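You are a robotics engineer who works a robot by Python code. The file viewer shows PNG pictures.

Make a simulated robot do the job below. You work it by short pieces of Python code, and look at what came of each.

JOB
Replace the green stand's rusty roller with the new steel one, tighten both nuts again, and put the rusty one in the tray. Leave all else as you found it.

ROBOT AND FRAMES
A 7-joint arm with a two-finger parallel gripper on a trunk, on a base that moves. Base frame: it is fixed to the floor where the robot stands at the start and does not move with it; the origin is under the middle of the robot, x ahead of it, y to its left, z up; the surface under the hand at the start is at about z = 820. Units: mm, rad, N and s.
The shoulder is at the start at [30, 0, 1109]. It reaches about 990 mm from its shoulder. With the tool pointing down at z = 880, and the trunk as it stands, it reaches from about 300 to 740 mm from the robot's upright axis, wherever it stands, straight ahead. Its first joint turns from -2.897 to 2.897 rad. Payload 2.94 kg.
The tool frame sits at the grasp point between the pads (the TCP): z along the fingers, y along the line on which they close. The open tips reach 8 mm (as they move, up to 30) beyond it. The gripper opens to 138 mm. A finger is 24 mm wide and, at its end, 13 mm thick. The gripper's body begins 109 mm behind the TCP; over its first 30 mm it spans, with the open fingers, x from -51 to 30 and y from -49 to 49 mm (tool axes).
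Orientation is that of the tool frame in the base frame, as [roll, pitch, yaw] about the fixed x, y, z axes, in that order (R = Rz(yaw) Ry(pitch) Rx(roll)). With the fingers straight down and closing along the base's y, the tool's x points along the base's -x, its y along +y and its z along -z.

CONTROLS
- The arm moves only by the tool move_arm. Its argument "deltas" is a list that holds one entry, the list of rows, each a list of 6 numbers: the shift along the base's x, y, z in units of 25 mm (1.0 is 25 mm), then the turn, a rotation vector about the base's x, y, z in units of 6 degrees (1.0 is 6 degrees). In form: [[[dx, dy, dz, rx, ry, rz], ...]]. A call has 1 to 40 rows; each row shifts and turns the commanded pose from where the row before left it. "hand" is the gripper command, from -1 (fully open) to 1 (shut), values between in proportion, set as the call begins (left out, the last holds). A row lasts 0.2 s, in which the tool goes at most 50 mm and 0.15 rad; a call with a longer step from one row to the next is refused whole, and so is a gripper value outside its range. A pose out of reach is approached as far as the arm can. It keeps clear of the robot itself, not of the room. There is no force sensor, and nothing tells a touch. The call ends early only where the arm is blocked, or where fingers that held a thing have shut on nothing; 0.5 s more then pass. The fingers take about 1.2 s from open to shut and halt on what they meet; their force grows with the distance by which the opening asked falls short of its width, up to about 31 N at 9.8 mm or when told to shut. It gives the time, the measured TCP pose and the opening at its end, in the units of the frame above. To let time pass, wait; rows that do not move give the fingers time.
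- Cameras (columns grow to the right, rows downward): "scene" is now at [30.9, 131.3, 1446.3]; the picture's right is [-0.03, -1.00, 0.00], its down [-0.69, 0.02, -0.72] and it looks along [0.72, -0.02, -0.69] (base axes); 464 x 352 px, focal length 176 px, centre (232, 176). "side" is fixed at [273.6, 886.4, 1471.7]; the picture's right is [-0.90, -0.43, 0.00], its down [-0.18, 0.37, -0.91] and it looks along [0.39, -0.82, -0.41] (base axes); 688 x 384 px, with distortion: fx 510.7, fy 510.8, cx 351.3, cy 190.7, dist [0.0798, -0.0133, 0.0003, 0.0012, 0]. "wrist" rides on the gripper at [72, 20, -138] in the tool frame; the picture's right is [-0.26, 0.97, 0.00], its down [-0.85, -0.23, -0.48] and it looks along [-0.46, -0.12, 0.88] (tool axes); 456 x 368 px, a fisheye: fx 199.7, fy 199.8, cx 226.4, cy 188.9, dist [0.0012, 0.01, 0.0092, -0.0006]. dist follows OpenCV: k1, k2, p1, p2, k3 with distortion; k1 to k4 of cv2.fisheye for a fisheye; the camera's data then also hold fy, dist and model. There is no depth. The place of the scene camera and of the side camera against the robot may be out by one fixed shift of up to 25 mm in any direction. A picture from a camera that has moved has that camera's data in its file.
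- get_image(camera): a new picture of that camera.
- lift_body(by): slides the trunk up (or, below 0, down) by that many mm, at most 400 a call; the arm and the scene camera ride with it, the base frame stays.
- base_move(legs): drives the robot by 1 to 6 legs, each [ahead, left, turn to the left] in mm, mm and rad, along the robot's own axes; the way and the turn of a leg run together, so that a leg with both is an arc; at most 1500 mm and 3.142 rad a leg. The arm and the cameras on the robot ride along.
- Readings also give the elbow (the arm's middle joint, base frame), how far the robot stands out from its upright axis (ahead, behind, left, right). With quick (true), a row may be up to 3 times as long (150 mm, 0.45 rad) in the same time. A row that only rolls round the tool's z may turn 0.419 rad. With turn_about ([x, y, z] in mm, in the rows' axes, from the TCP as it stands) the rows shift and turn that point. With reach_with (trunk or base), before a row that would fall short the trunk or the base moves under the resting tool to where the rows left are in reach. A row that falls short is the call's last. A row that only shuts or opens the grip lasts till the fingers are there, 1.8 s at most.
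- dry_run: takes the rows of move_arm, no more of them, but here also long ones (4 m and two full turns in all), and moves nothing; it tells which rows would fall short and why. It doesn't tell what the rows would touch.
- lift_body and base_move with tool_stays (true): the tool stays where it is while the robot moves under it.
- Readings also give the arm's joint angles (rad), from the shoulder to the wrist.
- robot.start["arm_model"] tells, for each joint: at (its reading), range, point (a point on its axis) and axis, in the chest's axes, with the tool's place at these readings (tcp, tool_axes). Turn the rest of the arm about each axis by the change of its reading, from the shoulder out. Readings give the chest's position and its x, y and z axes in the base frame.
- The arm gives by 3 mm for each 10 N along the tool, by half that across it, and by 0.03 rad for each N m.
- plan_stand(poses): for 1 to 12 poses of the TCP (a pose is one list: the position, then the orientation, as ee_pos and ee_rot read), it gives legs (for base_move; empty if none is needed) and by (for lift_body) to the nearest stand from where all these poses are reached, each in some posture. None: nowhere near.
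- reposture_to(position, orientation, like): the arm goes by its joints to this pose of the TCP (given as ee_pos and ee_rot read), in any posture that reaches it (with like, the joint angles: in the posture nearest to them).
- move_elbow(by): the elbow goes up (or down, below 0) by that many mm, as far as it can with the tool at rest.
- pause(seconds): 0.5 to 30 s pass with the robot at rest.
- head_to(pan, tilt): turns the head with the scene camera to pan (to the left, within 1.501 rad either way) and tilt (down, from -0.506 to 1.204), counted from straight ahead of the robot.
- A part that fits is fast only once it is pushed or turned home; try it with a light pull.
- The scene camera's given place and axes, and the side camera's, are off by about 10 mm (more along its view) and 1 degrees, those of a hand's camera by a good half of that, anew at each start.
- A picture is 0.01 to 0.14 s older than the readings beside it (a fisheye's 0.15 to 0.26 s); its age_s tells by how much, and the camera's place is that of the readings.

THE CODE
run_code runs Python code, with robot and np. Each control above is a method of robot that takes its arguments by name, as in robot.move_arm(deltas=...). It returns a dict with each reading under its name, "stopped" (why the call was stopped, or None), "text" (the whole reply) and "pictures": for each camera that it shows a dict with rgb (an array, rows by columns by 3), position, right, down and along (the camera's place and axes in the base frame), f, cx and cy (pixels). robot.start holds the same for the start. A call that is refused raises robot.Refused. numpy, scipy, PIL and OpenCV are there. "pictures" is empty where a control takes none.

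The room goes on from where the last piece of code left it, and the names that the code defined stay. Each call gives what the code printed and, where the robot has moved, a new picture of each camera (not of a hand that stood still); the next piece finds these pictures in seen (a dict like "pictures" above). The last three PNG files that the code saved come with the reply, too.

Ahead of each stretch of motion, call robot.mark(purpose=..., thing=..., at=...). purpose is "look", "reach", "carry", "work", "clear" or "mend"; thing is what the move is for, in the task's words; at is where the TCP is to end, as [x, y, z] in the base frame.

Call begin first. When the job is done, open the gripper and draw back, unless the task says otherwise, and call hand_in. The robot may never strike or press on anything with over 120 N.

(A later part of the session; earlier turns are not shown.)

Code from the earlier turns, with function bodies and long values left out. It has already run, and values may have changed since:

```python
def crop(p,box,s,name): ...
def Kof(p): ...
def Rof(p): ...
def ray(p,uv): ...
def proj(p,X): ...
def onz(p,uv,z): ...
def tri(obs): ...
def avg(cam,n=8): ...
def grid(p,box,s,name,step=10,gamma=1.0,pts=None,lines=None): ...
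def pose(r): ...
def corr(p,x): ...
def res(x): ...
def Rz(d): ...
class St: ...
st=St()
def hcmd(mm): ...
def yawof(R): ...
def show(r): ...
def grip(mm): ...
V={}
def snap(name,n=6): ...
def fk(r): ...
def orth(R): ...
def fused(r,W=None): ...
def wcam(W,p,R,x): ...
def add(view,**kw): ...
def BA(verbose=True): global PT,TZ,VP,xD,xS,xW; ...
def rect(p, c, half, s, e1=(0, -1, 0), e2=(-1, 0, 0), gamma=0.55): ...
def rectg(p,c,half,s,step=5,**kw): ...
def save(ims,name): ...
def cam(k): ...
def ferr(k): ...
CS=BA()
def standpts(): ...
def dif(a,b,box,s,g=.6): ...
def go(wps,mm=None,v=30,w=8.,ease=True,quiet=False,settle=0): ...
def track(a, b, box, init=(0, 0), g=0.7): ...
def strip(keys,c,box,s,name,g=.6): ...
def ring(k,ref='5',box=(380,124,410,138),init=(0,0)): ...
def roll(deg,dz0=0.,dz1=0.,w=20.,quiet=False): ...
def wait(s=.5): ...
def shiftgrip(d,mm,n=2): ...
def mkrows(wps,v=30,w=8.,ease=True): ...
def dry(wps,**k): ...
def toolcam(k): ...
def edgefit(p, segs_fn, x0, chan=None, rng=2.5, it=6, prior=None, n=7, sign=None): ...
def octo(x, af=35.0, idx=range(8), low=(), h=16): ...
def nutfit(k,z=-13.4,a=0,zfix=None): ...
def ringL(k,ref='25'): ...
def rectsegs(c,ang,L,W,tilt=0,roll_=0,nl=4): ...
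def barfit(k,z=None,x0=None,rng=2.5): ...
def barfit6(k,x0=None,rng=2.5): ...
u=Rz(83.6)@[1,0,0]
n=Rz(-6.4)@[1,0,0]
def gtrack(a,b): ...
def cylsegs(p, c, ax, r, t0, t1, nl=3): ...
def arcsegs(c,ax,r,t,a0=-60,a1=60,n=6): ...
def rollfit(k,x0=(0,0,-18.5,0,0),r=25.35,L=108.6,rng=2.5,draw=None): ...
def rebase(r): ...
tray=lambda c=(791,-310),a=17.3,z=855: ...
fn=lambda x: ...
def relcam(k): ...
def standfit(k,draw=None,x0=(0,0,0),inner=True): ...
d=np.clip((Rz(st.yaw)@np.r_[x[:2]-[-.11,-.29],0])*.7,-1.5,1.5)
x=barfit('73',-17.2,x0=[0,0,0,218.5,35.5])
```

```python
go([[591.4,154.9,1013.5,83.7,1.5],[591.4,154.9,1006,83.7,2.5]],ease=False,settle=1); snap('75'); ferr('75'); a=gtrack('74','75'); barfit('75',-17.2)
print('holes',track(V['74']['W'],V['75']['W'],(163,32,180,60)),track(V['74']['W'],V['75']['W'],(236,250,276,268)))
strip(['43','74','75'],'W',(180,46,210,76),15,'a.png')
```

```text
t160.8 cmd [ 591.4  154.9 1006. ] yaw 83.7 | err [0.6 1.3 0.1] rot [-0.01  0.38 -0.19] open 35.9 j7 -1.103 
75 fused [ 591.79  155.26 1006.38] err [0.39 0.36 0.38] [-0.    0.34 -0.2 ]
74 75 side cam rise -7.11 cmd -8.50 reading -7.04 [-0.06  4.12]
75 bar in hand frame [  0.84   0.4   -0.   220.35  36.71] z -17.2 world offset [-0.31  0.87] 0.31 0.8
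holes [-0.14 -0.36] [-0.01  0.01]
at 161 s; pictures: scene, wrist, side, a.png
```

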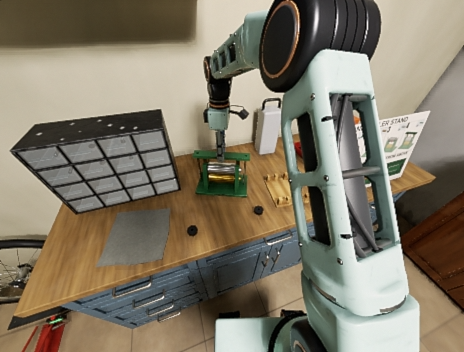

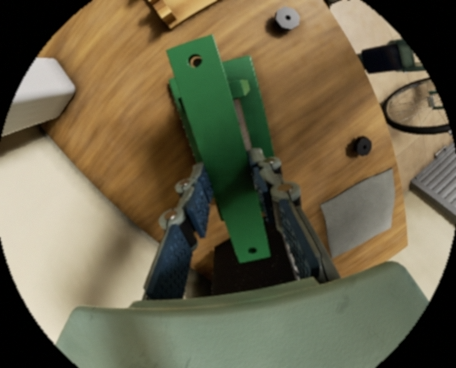

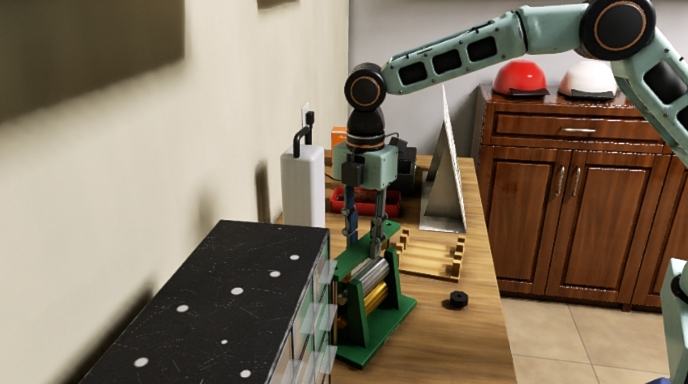

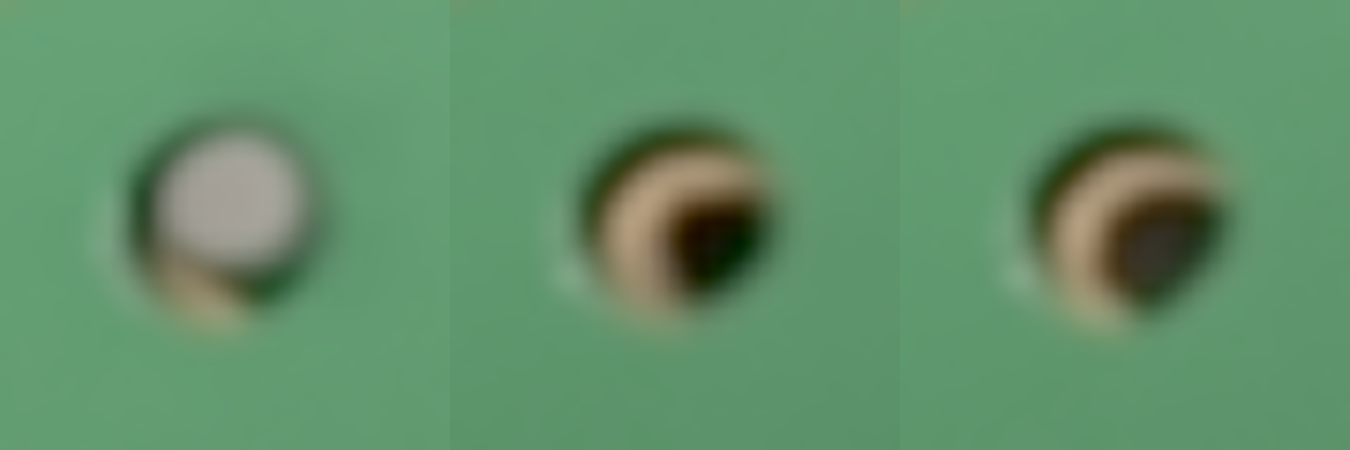

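```python
go([591.1,155.0,997,83.7],v=3,ease=False); snap('76',3); ferr('76'); a=gtrack('75','76'); e=track(V['74']['W'],V['76']['W'],(236,255,276,268)); print(e)
assert a<-7 and abs(e[1])<1
go([591.1,155.0,980,83.7],v=3.5,settle=1); snap('77'); ferr('77'); a=gtrack('76','77')
print('side: bar px vs 42',track(V['42']['D'],V['77']['D'],(391,230,404,243)),track(V['42']['D'],V['77']['D'],(334,282,352,294)))
strip(['42','77'],'W',(150,30,300,280),4,'a.png')
strip(['42','77'],'D',(322,215,412,310),8,'b.png')
```

```text
t162.0 cmd [591.1 155.  997. ] yaw 83.7 | err [-0.3 -0.8  0.3] rot [-0.02  0.32 -0.07] open 35.9 j7 -1.117 
76 fused [591.15 154.65 997.63] err [ 0.05 -0.35  0.63] [ 0.03  0.3  -0.09]
75 76 side cam rise -8.72 cmd -9.00 reading -8.74 [0.65 5.01]
[0.   0.02]
t163.5 cmd [591.1 155.  980. ] yaw 83.7 | err [-2.4 -0.9 16.1] rot [-0.07 -0.14 -0.19] open 35.9 j7 -1.112 
77 fused [589.92 155.08 995.33] err [-1.18  0.08 15.33] [-0.04 -0.09 -0.16]
76 77 side cam rise -2.85 cmd -17.00 reading -2.30 [1.09 1.62]
side: bar px vs 42 [0.1  0.02] [ 1.11 -5.99]
at 164 s; pictures: scene, wrist, side, a.png, b.png
```

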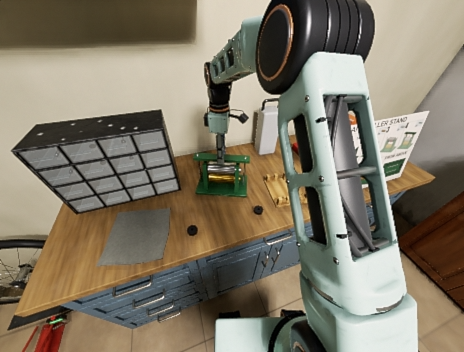

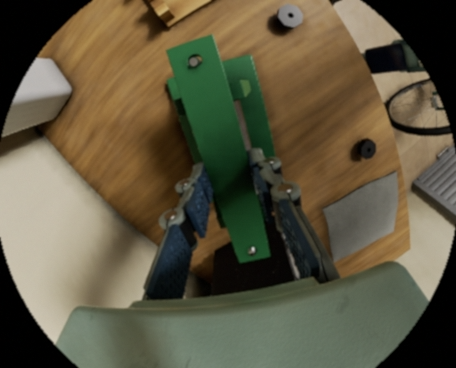

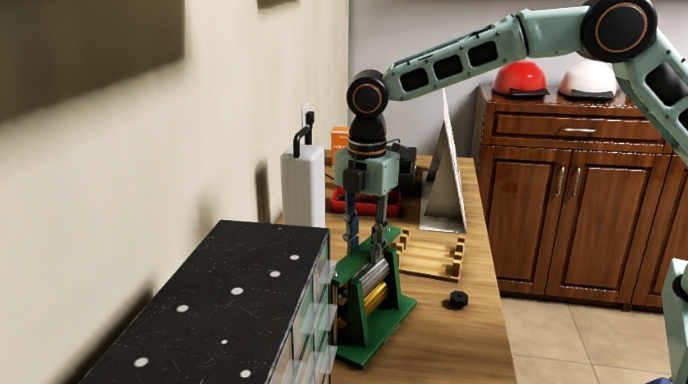

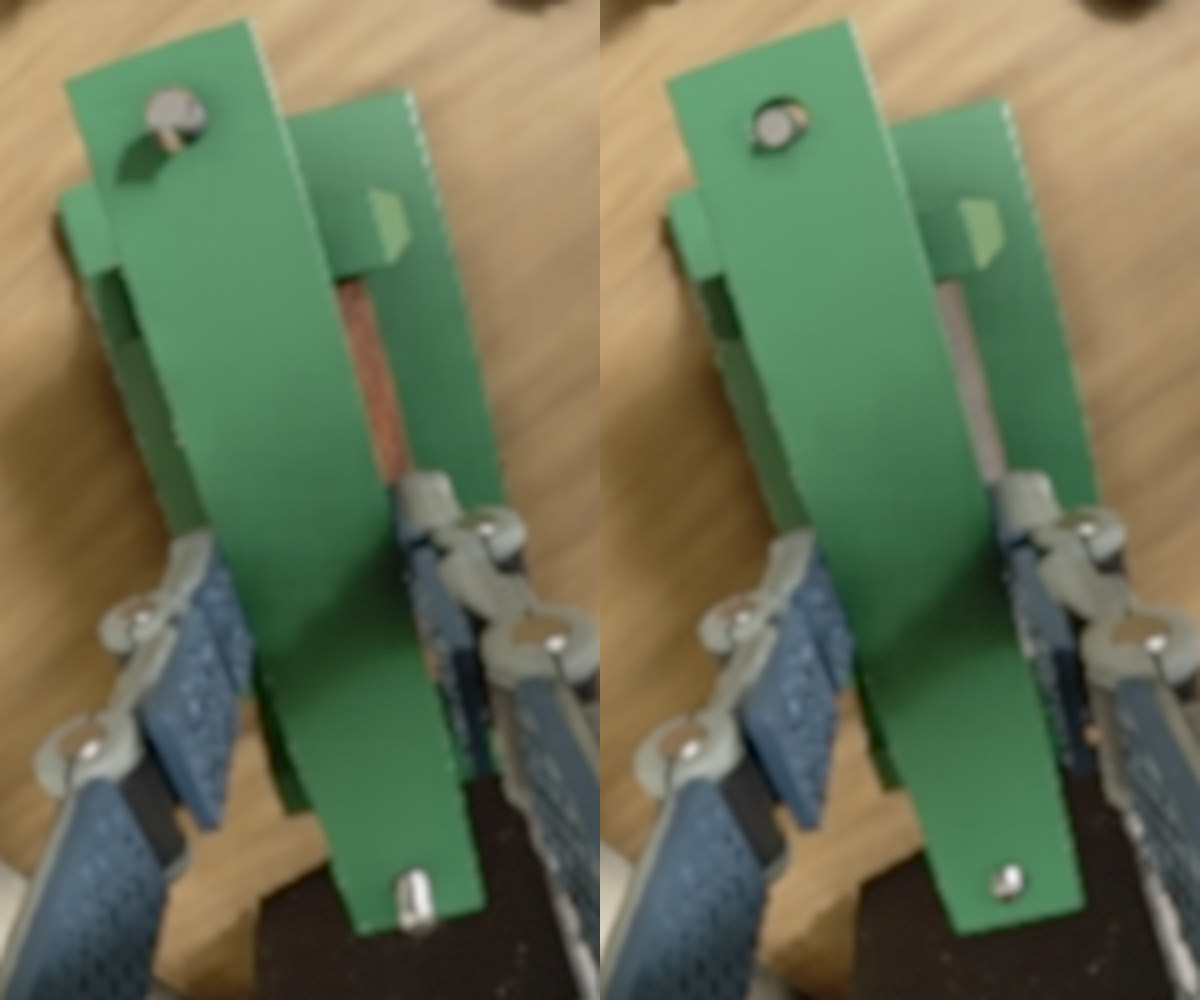

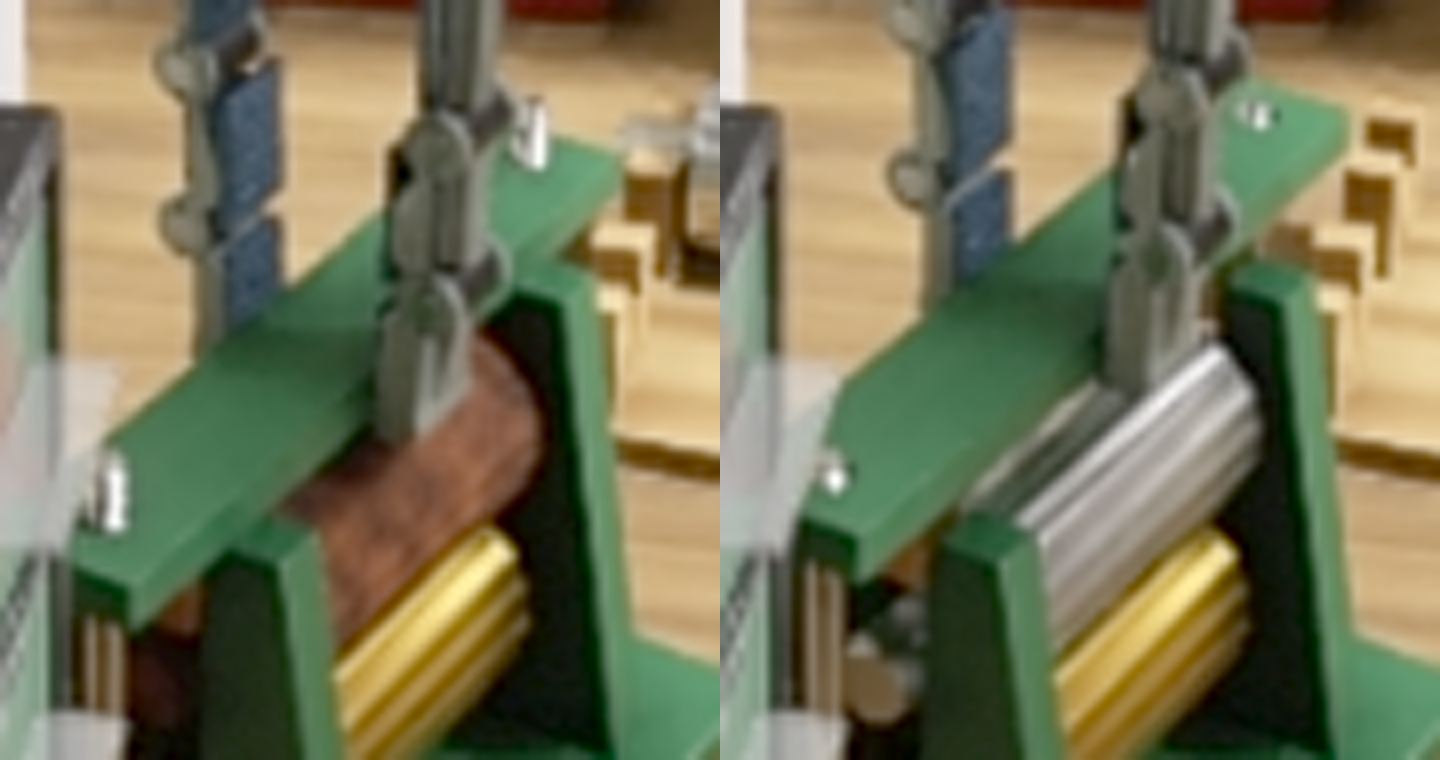

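```python
robot.mark(purpose='mend',thing='top bar of the green stand',at=[591.3,156,983])
go([[591.1,155.0,996,83.7,8],[591.4,156.2,998,83.7,2]],ease=False,settle=2); snap('78'); ferr('78'); gtrack('77','78')
strip(['43','76','77','78'],'W',(180,46,210,76),12,'a.png')
strip(['43','76','77','78'],'W',(238,235,268,265),12,'b.png')
strip(['43','78'],'D',(328,215,405,315),9,'c.png')
```

```text
t164.8 cmd [591.4 156.2 998. ] yaw 83.7 | err [-1.4  1.   1.2] rot [ 0.05  0.49 -0.13] open 35.9 j7 -1.112 
78 fused [589.92 156.77 999.23] err [-1.48  0.57  1.23] [-0.02  0.39 -0.15]
77 78 side cam rise 3.91 cmd 18.00 reading 3.90 [-1.8  -2.22]
at 165 s; pictures: scene, wrist, side, a.png, b.png, c.png
```

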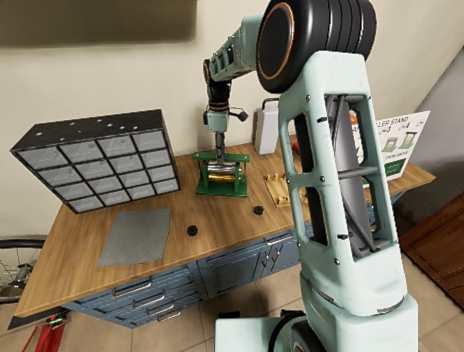

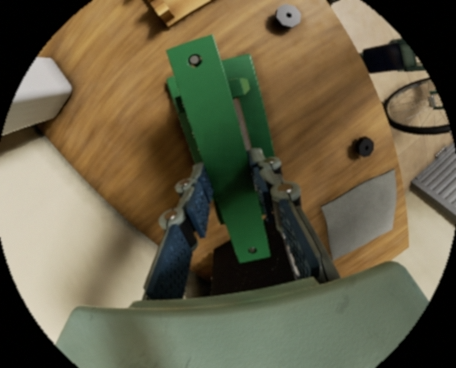

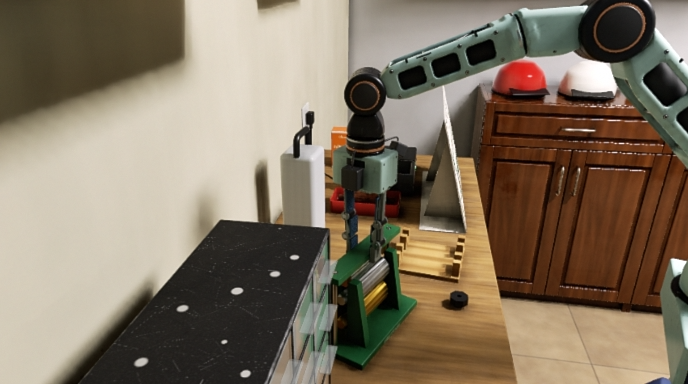

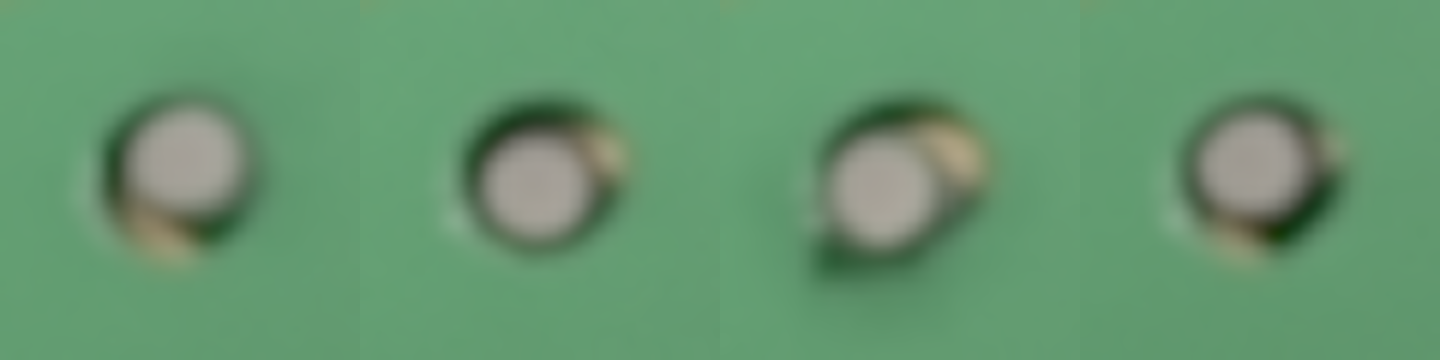

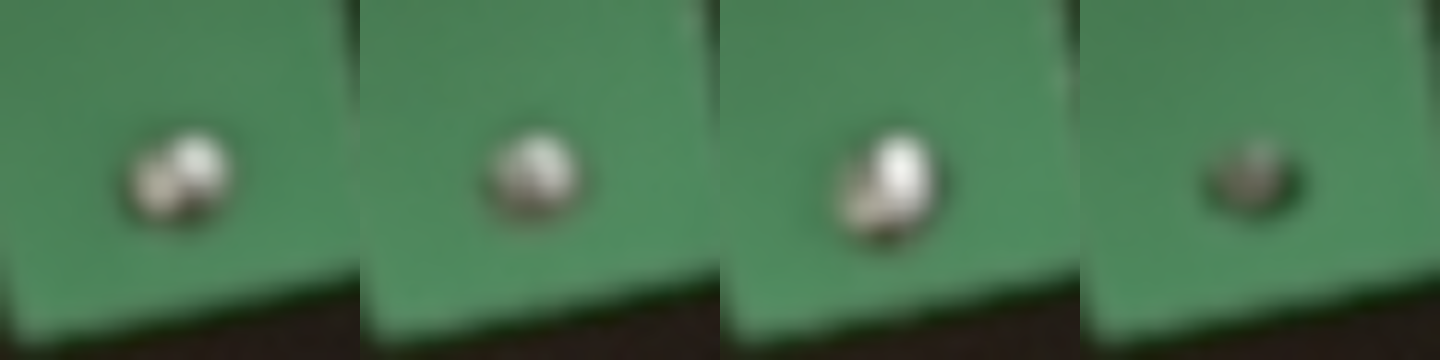

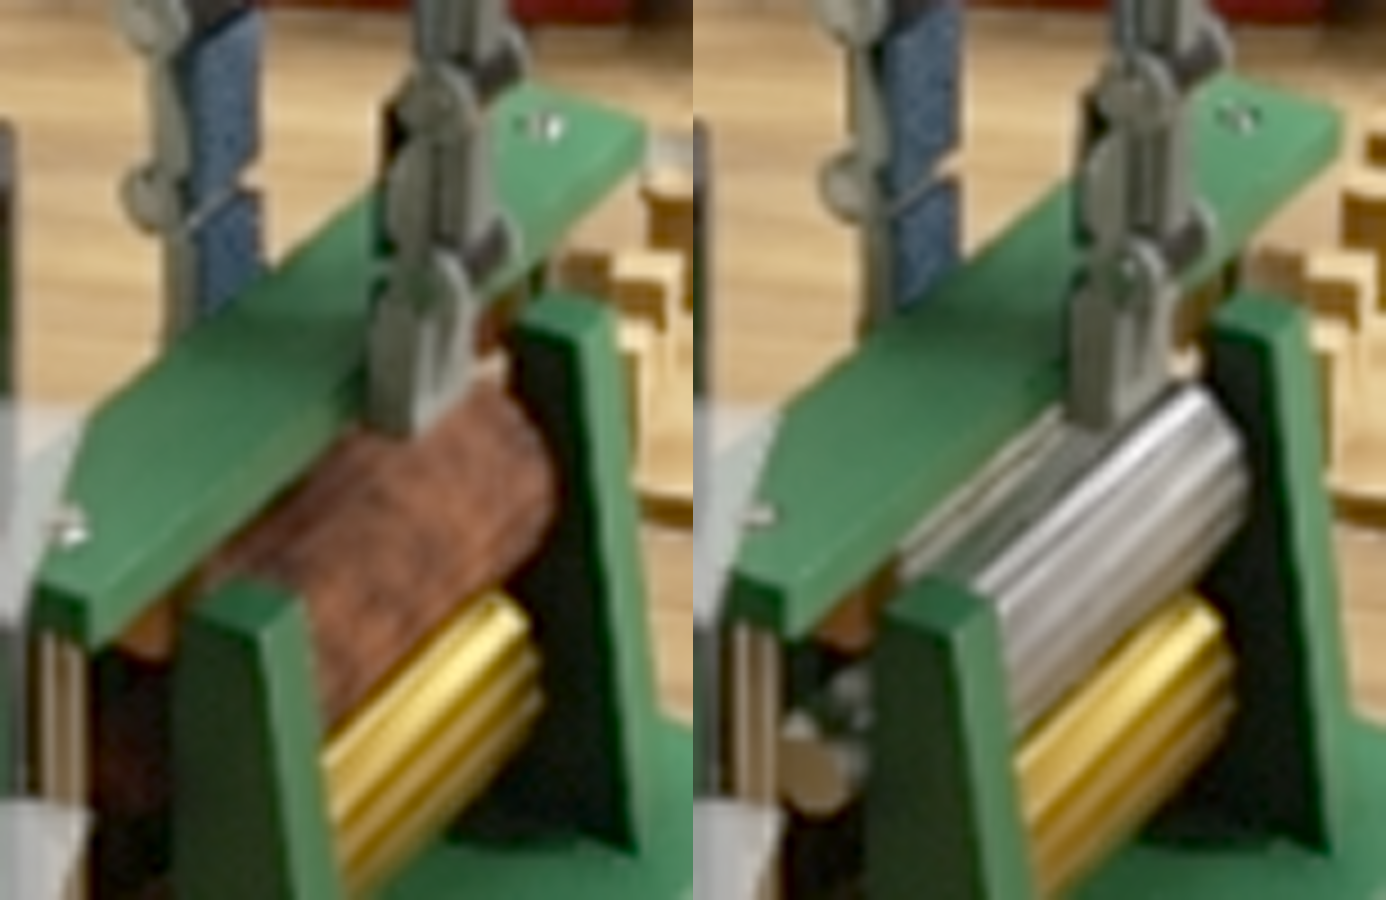

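```python
go([[592.2,156.1,997,83.7,1.5],[592.2,156.1,990,83.7,2]],ease=False,settle=2); snap('79'); ferr('79'); a=gtrack('78','79')
strip(['43','77','78','79'],'W',(180,46,210,76),12,'a.png')
```

```text
t166.3 cmd [592.2 156.1 990. ] yaw 83.7 | err [-1.5  0.9  0.9] rot [ 0.04  0.32 -0.19] open 35.9 j7 -1.11 
79 fused [590.96 156.52 990.97] err [-1.24  0.42  0.97] [ 0.03  0.33 -0.17]
78 79 side cam rise -8.65 cmd -8.00 reading -8.26 [-0.19  4.94]
at 166 s; pictures: scene, wrist, side, a.png
```

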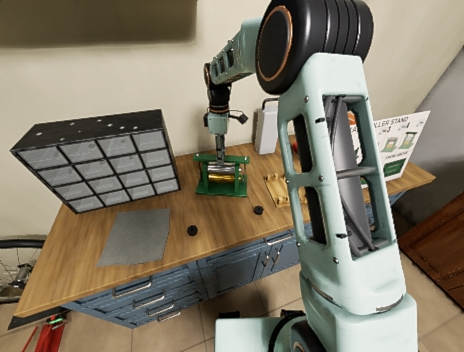

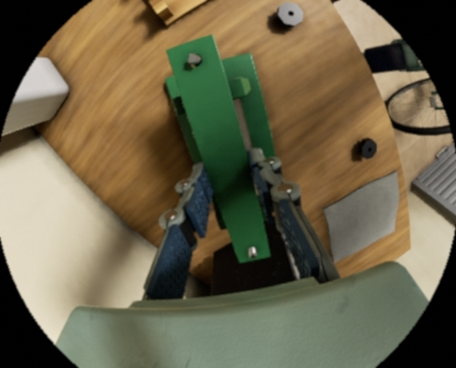

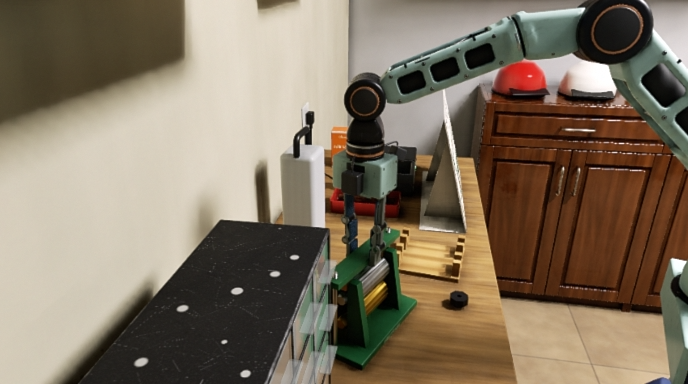

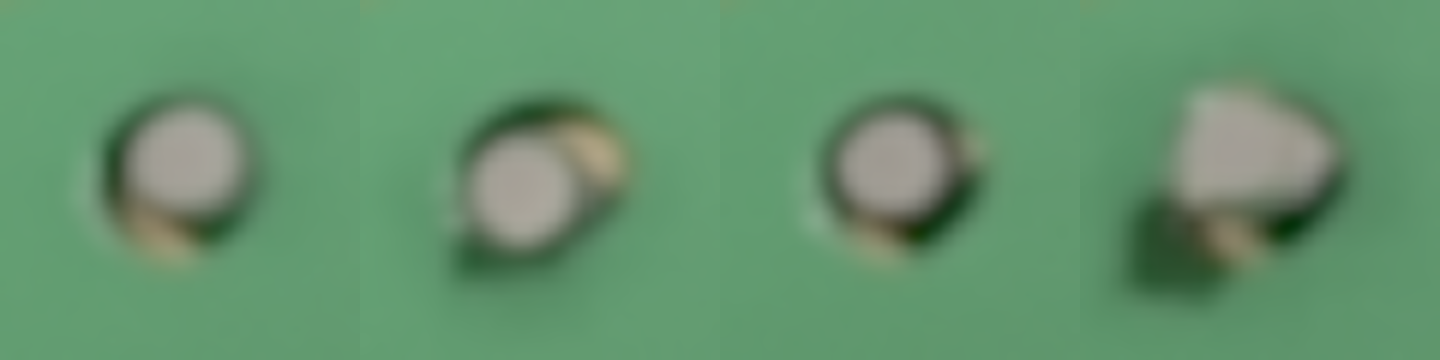

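```python
robot.mark(purpose='carry',thing='top bar of the green stand',at=[591.3,156,982])
go([592.2,155.9,979.5,83.7],v=3,ease=False,settle=2); snap('80'); ferr('80'); a=gtrack('79','80')
print('side: bar px vs 42',track(V['42']['D'],V['80']['D'],(390,231,399,245)),track(V['42']['D'],V['80']['D'],(334,282,352,292)))
strip(['42','80'],'W',(150,30,300,280),4,'a.png')
strip(['42','80'],'D',(322,215,412,310),8,'b.png')
```

```text
t167.6 cmd [592.2 155.9 979.5] yaw 83.7 | err [-0.4 -0.9  3.5] rot [ 0.04  0.32 -0.13] open 35.9 j7 -1.112 
80 fused [592.06 155.9  983.34] err [-0.14  0.    3.84] [ 0.06  0.27 -0.09]
79 80 side cam rise -7.45 cmd -10.50 reading -7.63 [-0.37  4.22]
side: bar px vs 42 [-0.05  0.06] [-0.08  0.05]
at 168 s; pictures: scene, wrist, side, a.png, b.png
```

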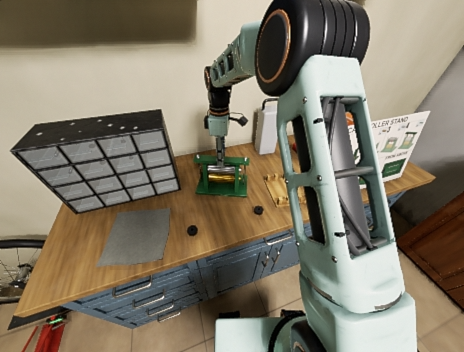

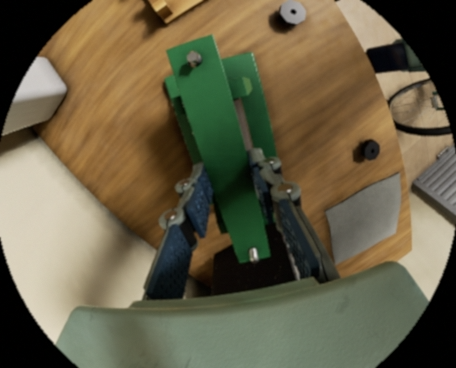

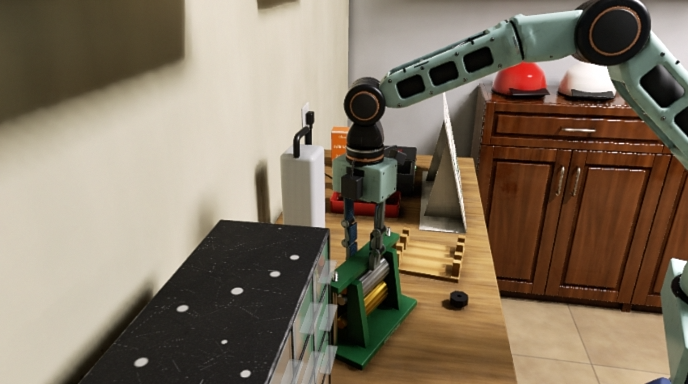

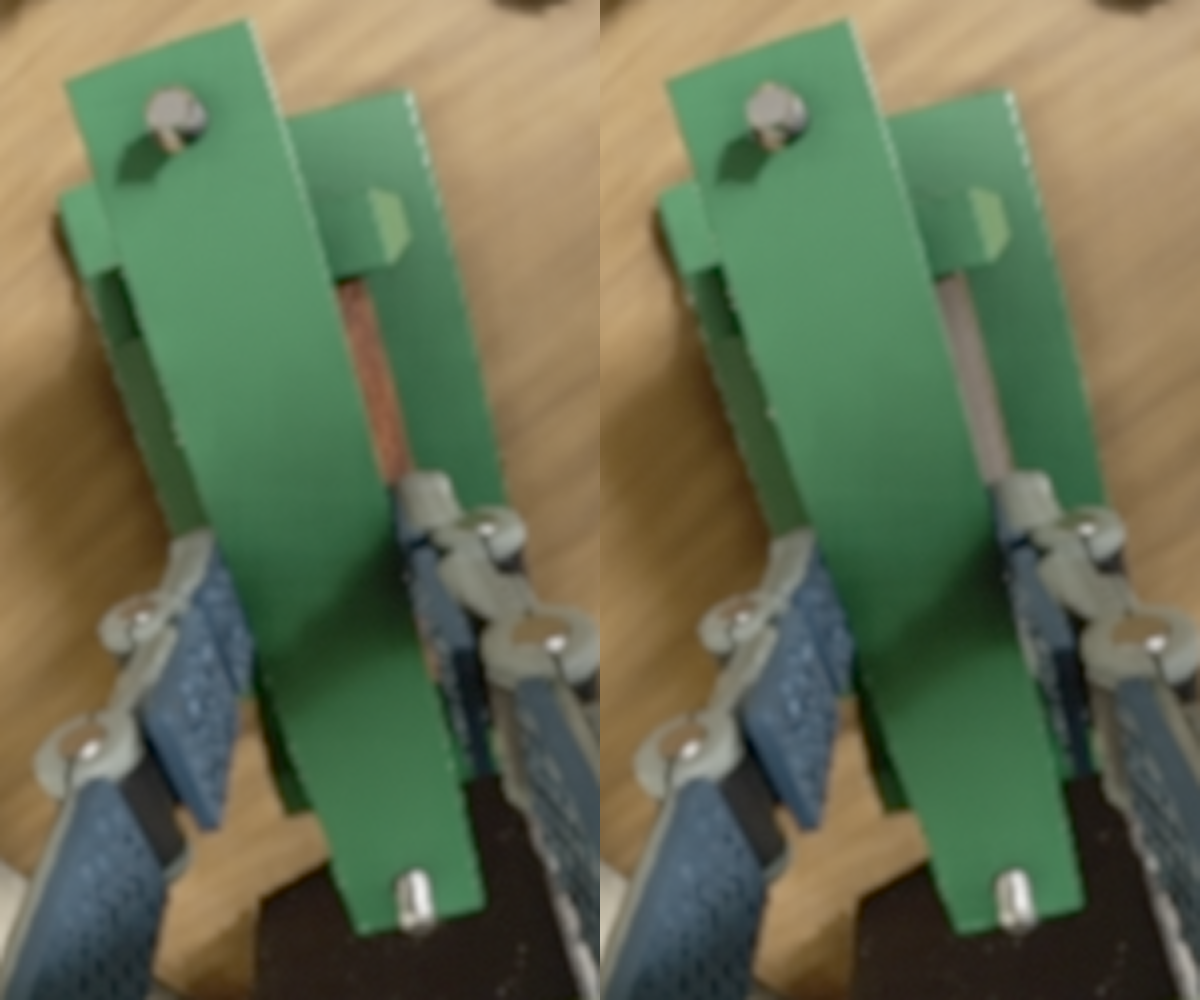

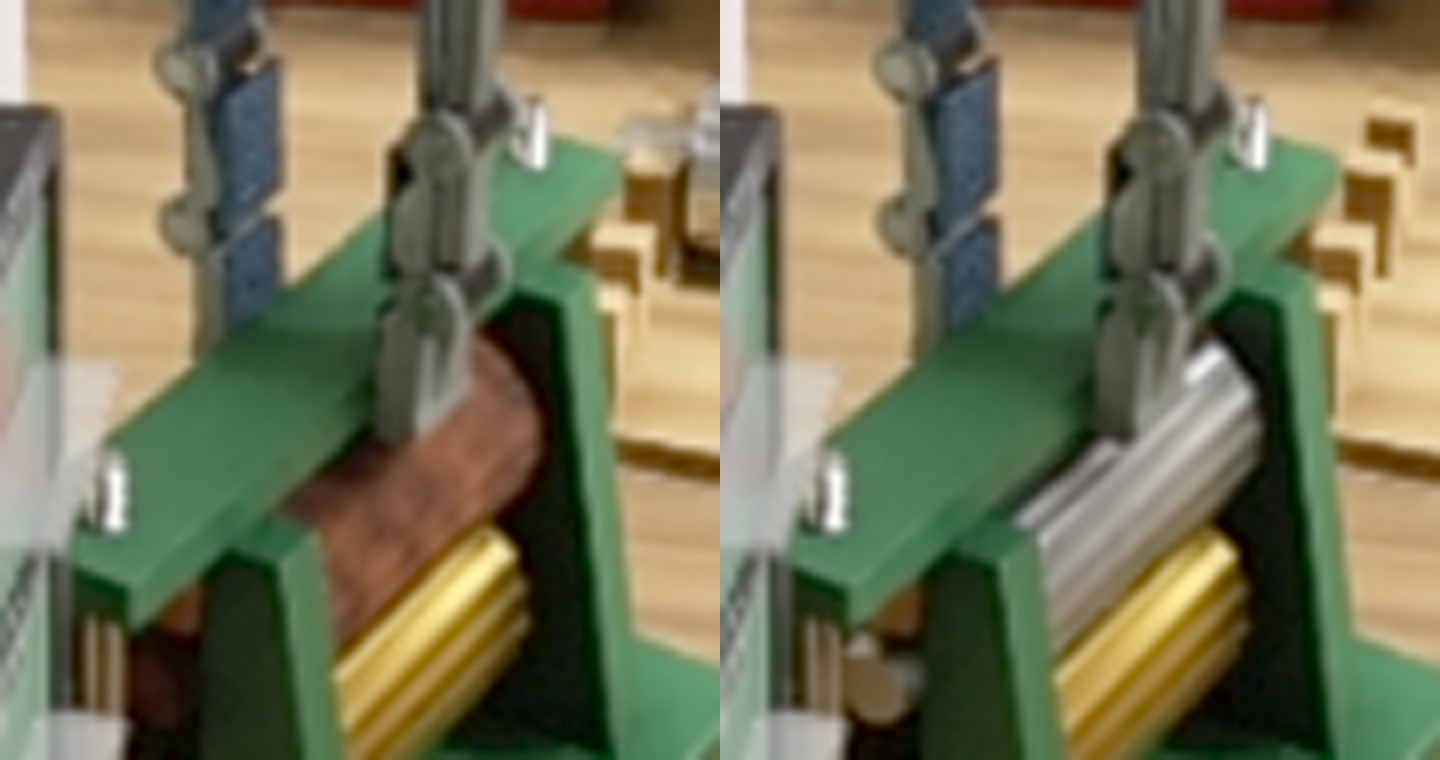

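```python
robot.mark(purpose='clear',thing='top bar of the green stand',at=[591,156,1020])
grip(56); snap('81'); ferr('81'); barfit('81')
robot.mark(purpose='reach',thing='left nut',at=[360,259,853])
go([[592,156,1015,83.7,20],[550,172,1032,92],[460,215,1005,108],[385,248,940,123],[361,259,885,130.1,30]],v=40,w=8.4,settle=2); snap('82'); ferr('82')
z=839.3-fused(V['82']['r'],V['82']['W'])[0][2]; nutfit('82',z); x=nutfit('82',zfix=z)
save([rectg(toolcam('82'),[0,0,z],30,8,gamma=.45)],'a.png')
print('bar',track(V['39']['D'],V['82']['D'],(378,222,402,248)),track(V['39']['D'],V['82']['D'],(331,268,352,294)))
```

```text
t168.4 cmd [592.2 155.9 979.5] yaw 83.7 | err [-0.5 -0.3  1.3] rot [ 0.04  0.32 -0.13] open 56.0 j7 -1.112 
81 fused [592.07 155.02 980.76] err [-0.13 -0.88  1.26] [ 0.02  0.26 -0.14]
81 bar in hand frame [ 37.64   0.29   0.45 149.93  36.35] z -14.3 world offset [ 3.84 37.45] 0.49 0.8857142857142857
t171.4 cmd [361. 259. 885.] yaw 130.1 | err [-4.5 -1.2  2.9] rot [-0.14  0.08 -0.  ] open 56.0 j7 -1.358 
82 fused [357.47 257.34 887.78] err [-3.53 -1.66  2.78] [-0.2   0.07  0.04]
82 nut in hand frame [ -6.02  -1.34 -37.84  -0.75] world offset [ 4.9  -3.74] 0.33
82 nut in hand frame [-2.27 -2.45 37.17 -0.75] world offset [ 3.33 -0.16] 0.33
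bar [-0.03 -0.08] [-0.02 -0.2 ]
at 171 s; pictures: scene, wrist, side, a.png
```

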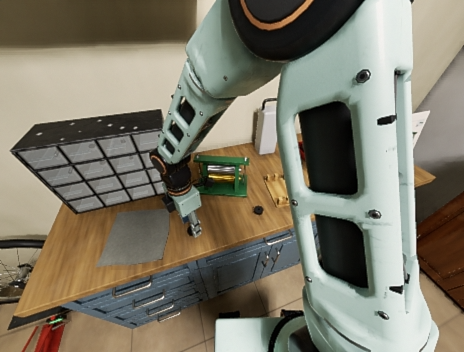

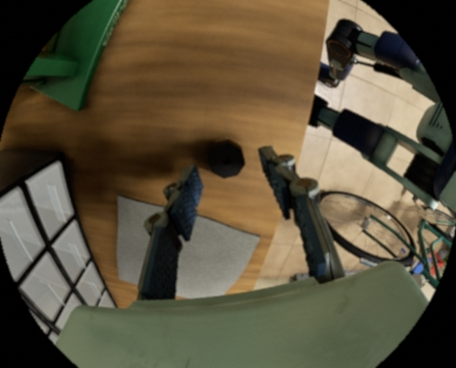

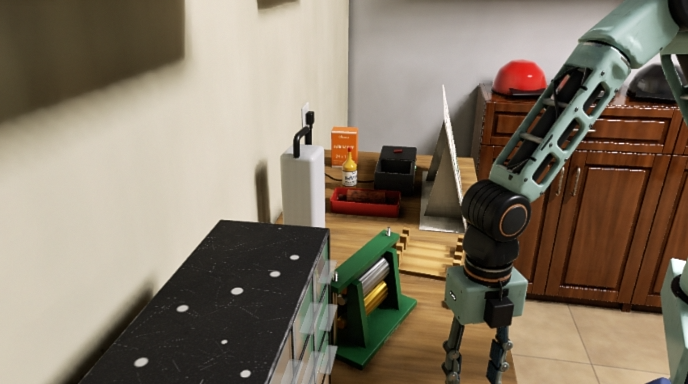

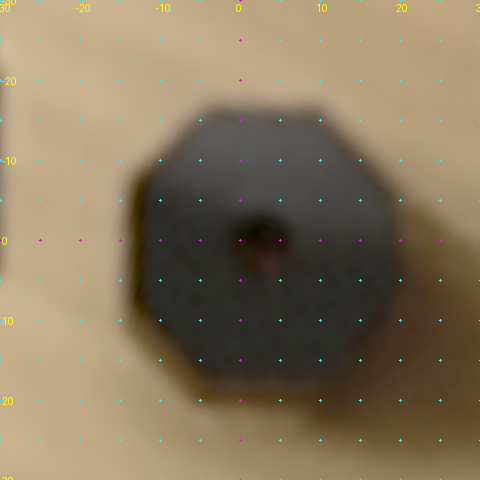

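```python
go([362.6,260.0,851,130.1],v=14,settle=2); snap('83',10); ferr('83')
z=839.3-fused(V['83']['r'],V['83']['W'])[0][2]; print(z)
def nutxy(k,z,draw=None):
    x,e,f=edgefit(toolcam(k),lambda x:octo(np.r_[x[:2],z,x[3]],af=x[2],idx=[0,1,2,6,7],low=[3,4,5],h=14),[0,0,35,0]); print(k,'nut',x,'world',(Rz(V[k]['yaw'])@np.r_[x[:2],0])[:2],round(e,2),round(f,2)); return x
nutxy('83',z); nutxy('39',-14.1); nutxy('37',-13.5); nutxy('22',-21.8)
save([rectg(toolcam(k),[0,0,zz],25,9,gamma=.4) for k,zz in [('83',z),('39',-14.1),('35',-11.5)]],'a.png')
```

```text
t172.7 cmd [362.6 260.  851. ] yaw 130.1 | err [-2.3 -0.2  1.5] rot [-0.14  0.08 -0.12] open 56.0 j7 -1.319 
83 fused [361.06 258.79 852.52] err [-1.54 -1.21  1.52] [-0.13  0.03 -0.04]
-13.22150113465375
83 nut [-0.14  1.14 34.15 -2.66] world [-0.78 -0.84] 0.31 0.86
39 nut [ 0.56  0.24 35.07  0.13] world [-0.18  0.58] 0.33 0.88
37 nut [ 0.47  0.1  34.31  0.59] world [-0.05  0.48] 0.18 0.79
22 nut [ 0.97  0.43 34.65  0.4 ] world [0.81 0.69] 0.31 1.0
at 173 s; pictures: scene, wrist, side, a.png
```

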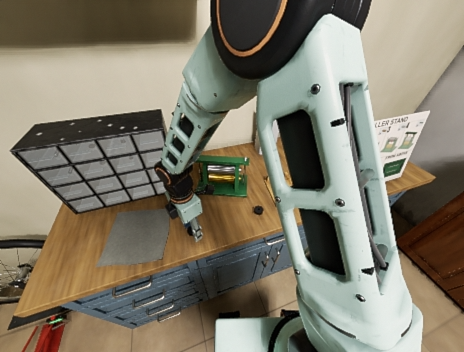

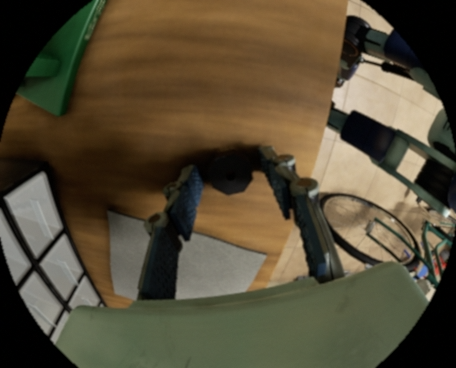

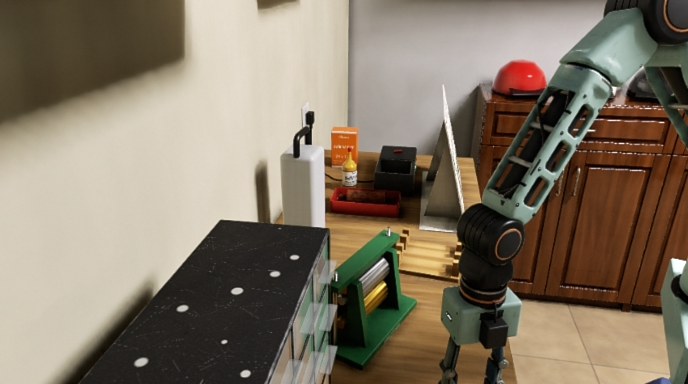

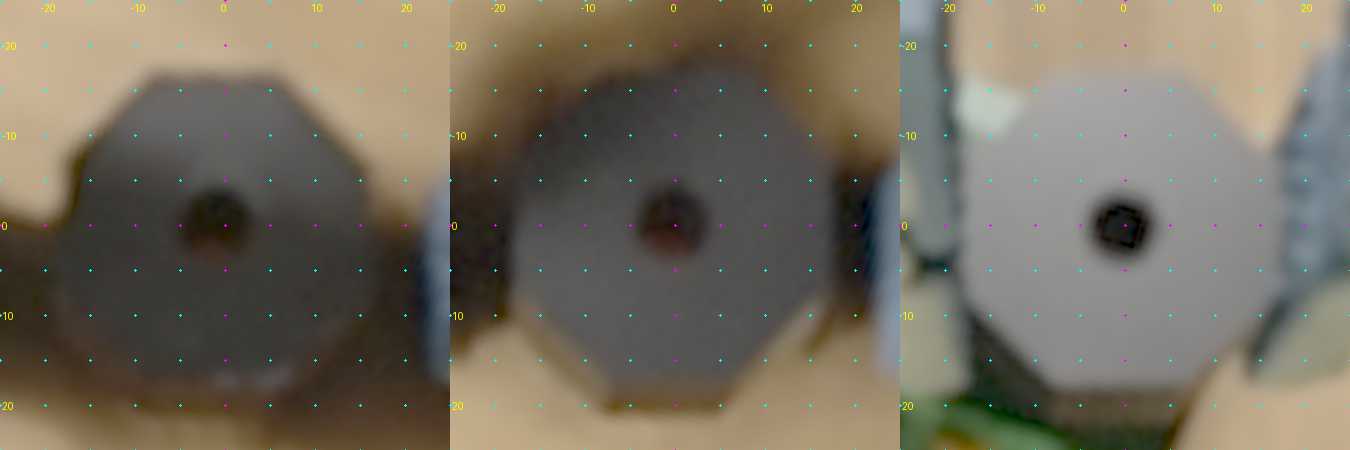

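```python
grip(0); assert 33<st.r['opening']<36.5
robot.mark(purpose='carry',thing='left nut',at=[601,248,1007])
wp=[[363,260,890,133,25],[410,255,985,152],[500,248,1045,172],[580,247,1052,190],[601.8,248.2,1040,197,20],[601.8,248.2,1024,197,9]]
assert dry(wp,v=38,w=8.4)
go(wp,v=38,w=8.4,settle=2); snap('84'); ferr('84'); nutfit('84',-12)
def patchshift(ka,kb,items):
    # offset of fixed things relative to the hand: view kb minus view ka, world axes
    out=[]
    for X,half in items:
        ca,cb=cam(ka),cam(kb); pa=fused(V[ka]['r'],V[ka]['W'])[0]; pb=fused(V[kb]['r'],V[kb]['W'])[0]
        s=2.; A=dict(fl=rect(ca,X,half+6,s,gamma=1).astype(float)); B=dict(fl=rect(cb,np.array(X)+(pb-pa)*[1,1,0],half+6,s,gamma=1).astype(float))
        d=track(A,B,(12,12,12+int(4*half),12+int(4*half)),g=.5)/s; out.append([-d[1],-d[0]])
    return np.array(out)
sL=np.array([600.9,247.9,0]); sR=np.array([579.6,61.2,0])
def items(s0,sg): return [(s0-sg*u*29+n*27+[0,0,955],11),(s0+sg*u*15+n*64+[0,0,830],14),(s0+sg*u*15+n*19+[0,0,962],6)]
for k in ['26','27','35','36']: print(k,patchshift(k,'84',items(sL,1)).ravel())
def relrect(k,z,half=45,s=5):
    p=fused(V[k]['r'],V[k]['W'])[0]; return rectg(cam(k),[p[0],p[1],z],half,s,gamma=.5)
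save([relrect(k,960) for k in ('35','36','84')],'a.png')
save([rectg(toolcam(k),[0,0,zz],25,9,gamma=.4) for k,zz in [('84',-13.2),('35',-11.5)]],'b.png')
strip(['35','36','84'],'D',(305,200,365,300),8,'c.png')
```

```text
t173.8 cmd [362.6 260.  851. ] yaw 130.1 | err [-2.2 -0.3  1.5] rot [-0.07 -0.01 -0.12] open 35.1 j7 -1.319 
14 every row is in reach
t177.1 cmd [ 601.8  248.2 1024. ] yaw 197.0 | err [-2.3 -0.5  0.8] rot [ 0.08 -0.15  0.13] open 35.1 j7 -2.806 
84 fused [ 600.3   248.51 1025.19] err [-1.5   0.31  1.19] [ 0.06 -0.1   0.1 ]
84 nut in hand frame [ -0.19   0.59 -11.41  -1.24] world offset [ 0.36 -0.51] 0.27
26 [ 2.46  4.33  0.89 -1.59  2.49  0.24]
27 [-0.24  3.18  2.38  0.1   3.34  0.17]
35 [ 2.35  2.8   0.89 -1.28  1.41 -0.43]
36 [ 1.92  3.44  2.66 -2.01  2.34 -4.76]
at 177 s; pictures: scene, wrist, side, a.png, b.png, c.png
```

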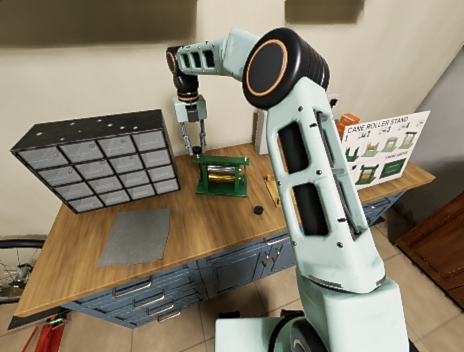

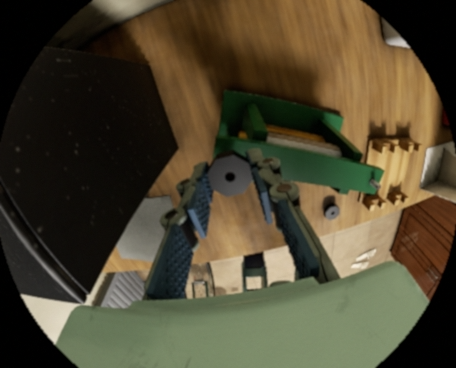

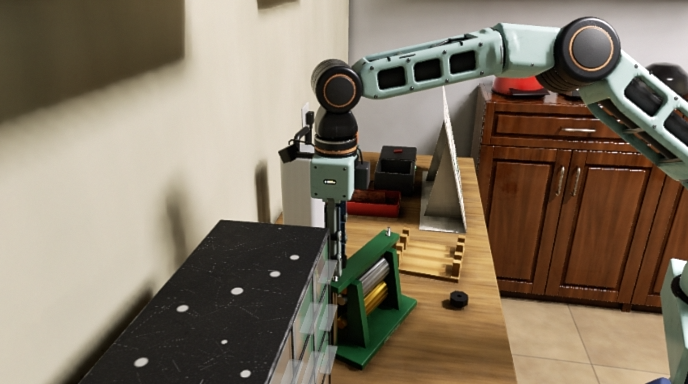

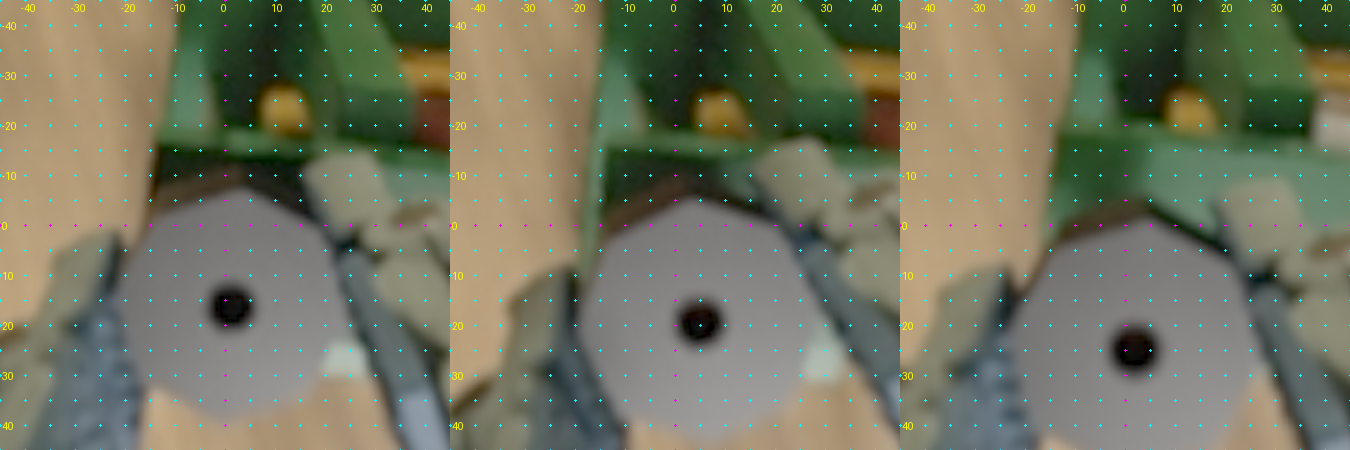

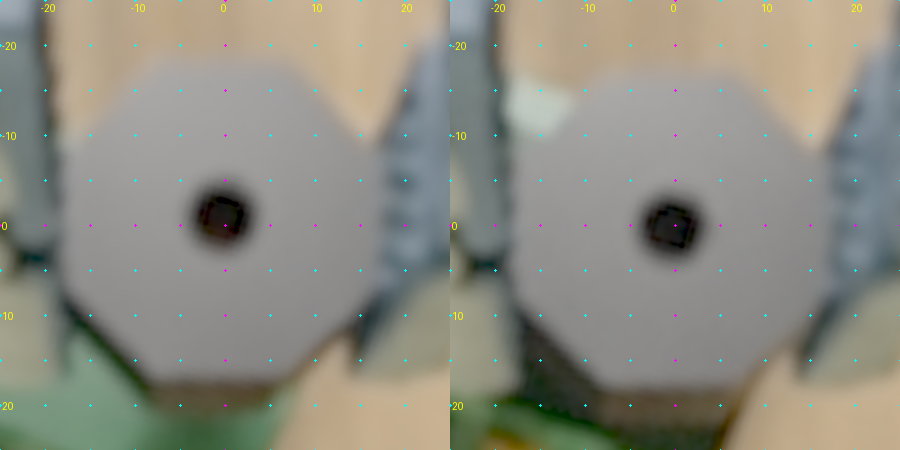

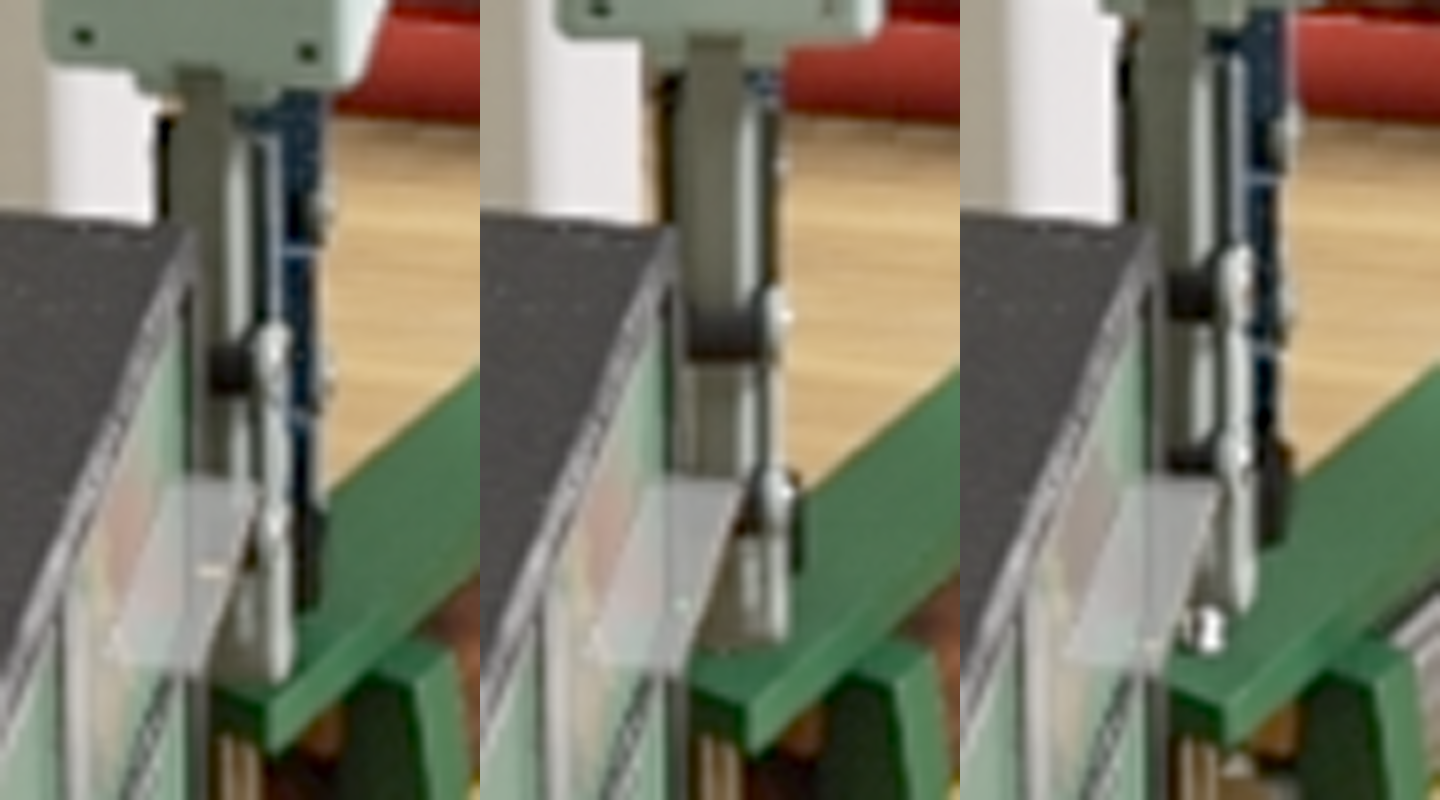

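```python
SC=np.array([590.3,154.8,0])
def standfit2(k,sg,draw=None):
    c=cam(k); p=fused(V[k]['r'],V[k]['W'])[0]
    def fn(x):
        R=Rz(83.6+x[2]); f=lambda a,b,z:SC+u*sg*93.7+[x[0],x[1],0]+R@[a-sg*93.7,-b,z]
        S=[(f(s*57,29.7,955),f(s*72,29.7,955)) for s in (1,-1)]+[(f(sg*56.5,21,955),f(sg*56.5,30,955)),(f(-sg*72,22,955),f(-sg*72,30,955))]
        S+=[(f(a,64.5,830),f(a+50,64.5,830)) for a in (-100,-25,50)]+[(f(s*108.5,64,830),f(s*108.5,30,830)) for s in (1,-1)]+[(f(sg*108.5,30,830),f(sg*108.5,0,830))]
        S+=[(f(-sg*72,29.7,955),f(-sg*72,40,900)),(f(sg*56.5,29.7,955),f(sg*56.5,40,900))]
        return S
    x,e,f=edgefit(c,fn,[0,0,0],rng=3); o=SC+u*sg*93.7+[x[0],x[1],0]-p; print(k,'stud - hand',o[:2],'yaw',round(x[2],2),round(e,2),round(f,2))
    if draw: grid(c,(60,70,400,220),4,draw,gamma=.5,lines=fn(x))
    return o[:2]
for k in ['25','26','29','33','35','36']: standfit2(k,1)
standfit2('84',1,'a.png')
def sidelat(a,b):
    pa=fused(V[a]['r'],V[a]['W'])[0];pb=fused(V[b]['r'],V[b]['W'])[0]; o=[]
    for h,hh in [(150,16),(75,14)]:
        c=proj(CS['D'],pa+[0,0,h]); e=proj(CS['D'],[pa[0],pa[1],pb[2]+h])-c
        d=track(V[a]['D'],V[b]['D'],(int(c[0]-(14 if h>100 else 6)),int(c[1]-hh+8),int(c[0]+(12 if h>100 else 5)),int(c[1]+hh+8)),init=e)-e
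        o.append(np.round(d/np.linalg.norm(proj(CS['D'],pa+[0,0,h]+CS['D']['right'])-c),2))
    print(a,b,'hand offset seen from the side (right, down) mm',o)
for k in ['26','35']: sidelat(k,'84')
print(track(V['35']['W'],V['84']['W'],(220,167,239,186)))
```

```text
25 stud - hand [-0.82 -0.3 ] yaw -0.02 0.6 0.93
26 stud - hand [ 0.41 -0.04] yaw 0.87 0.6 0.89
29 stud - hand [-1.35 -0.89] yaw 0.25 0.65 0.83
33 stud - hand [0.25 0.15] yaw -0.04 0.58 0.92
35 stud - hand [0.61 1.38] yaw -0.31 0.5 0.86
36 stud - hand [-0.5   0.49] yaw 1.14 0.49 0.95
84 stud - hand [2.65 0.89] yaw -0.74 0.38 0.9
26 84 hand offset seen from the side (right, down) mm [array([ 1.72, -0.5 ]), array([1.52, 0.12])]
35 84 hand offset seen from the side (right, down) mm [array([1.37, 0.36]), array([0.66, 0.87])]
[0.31 0.42]
at 177 s; pictures: a.png
```

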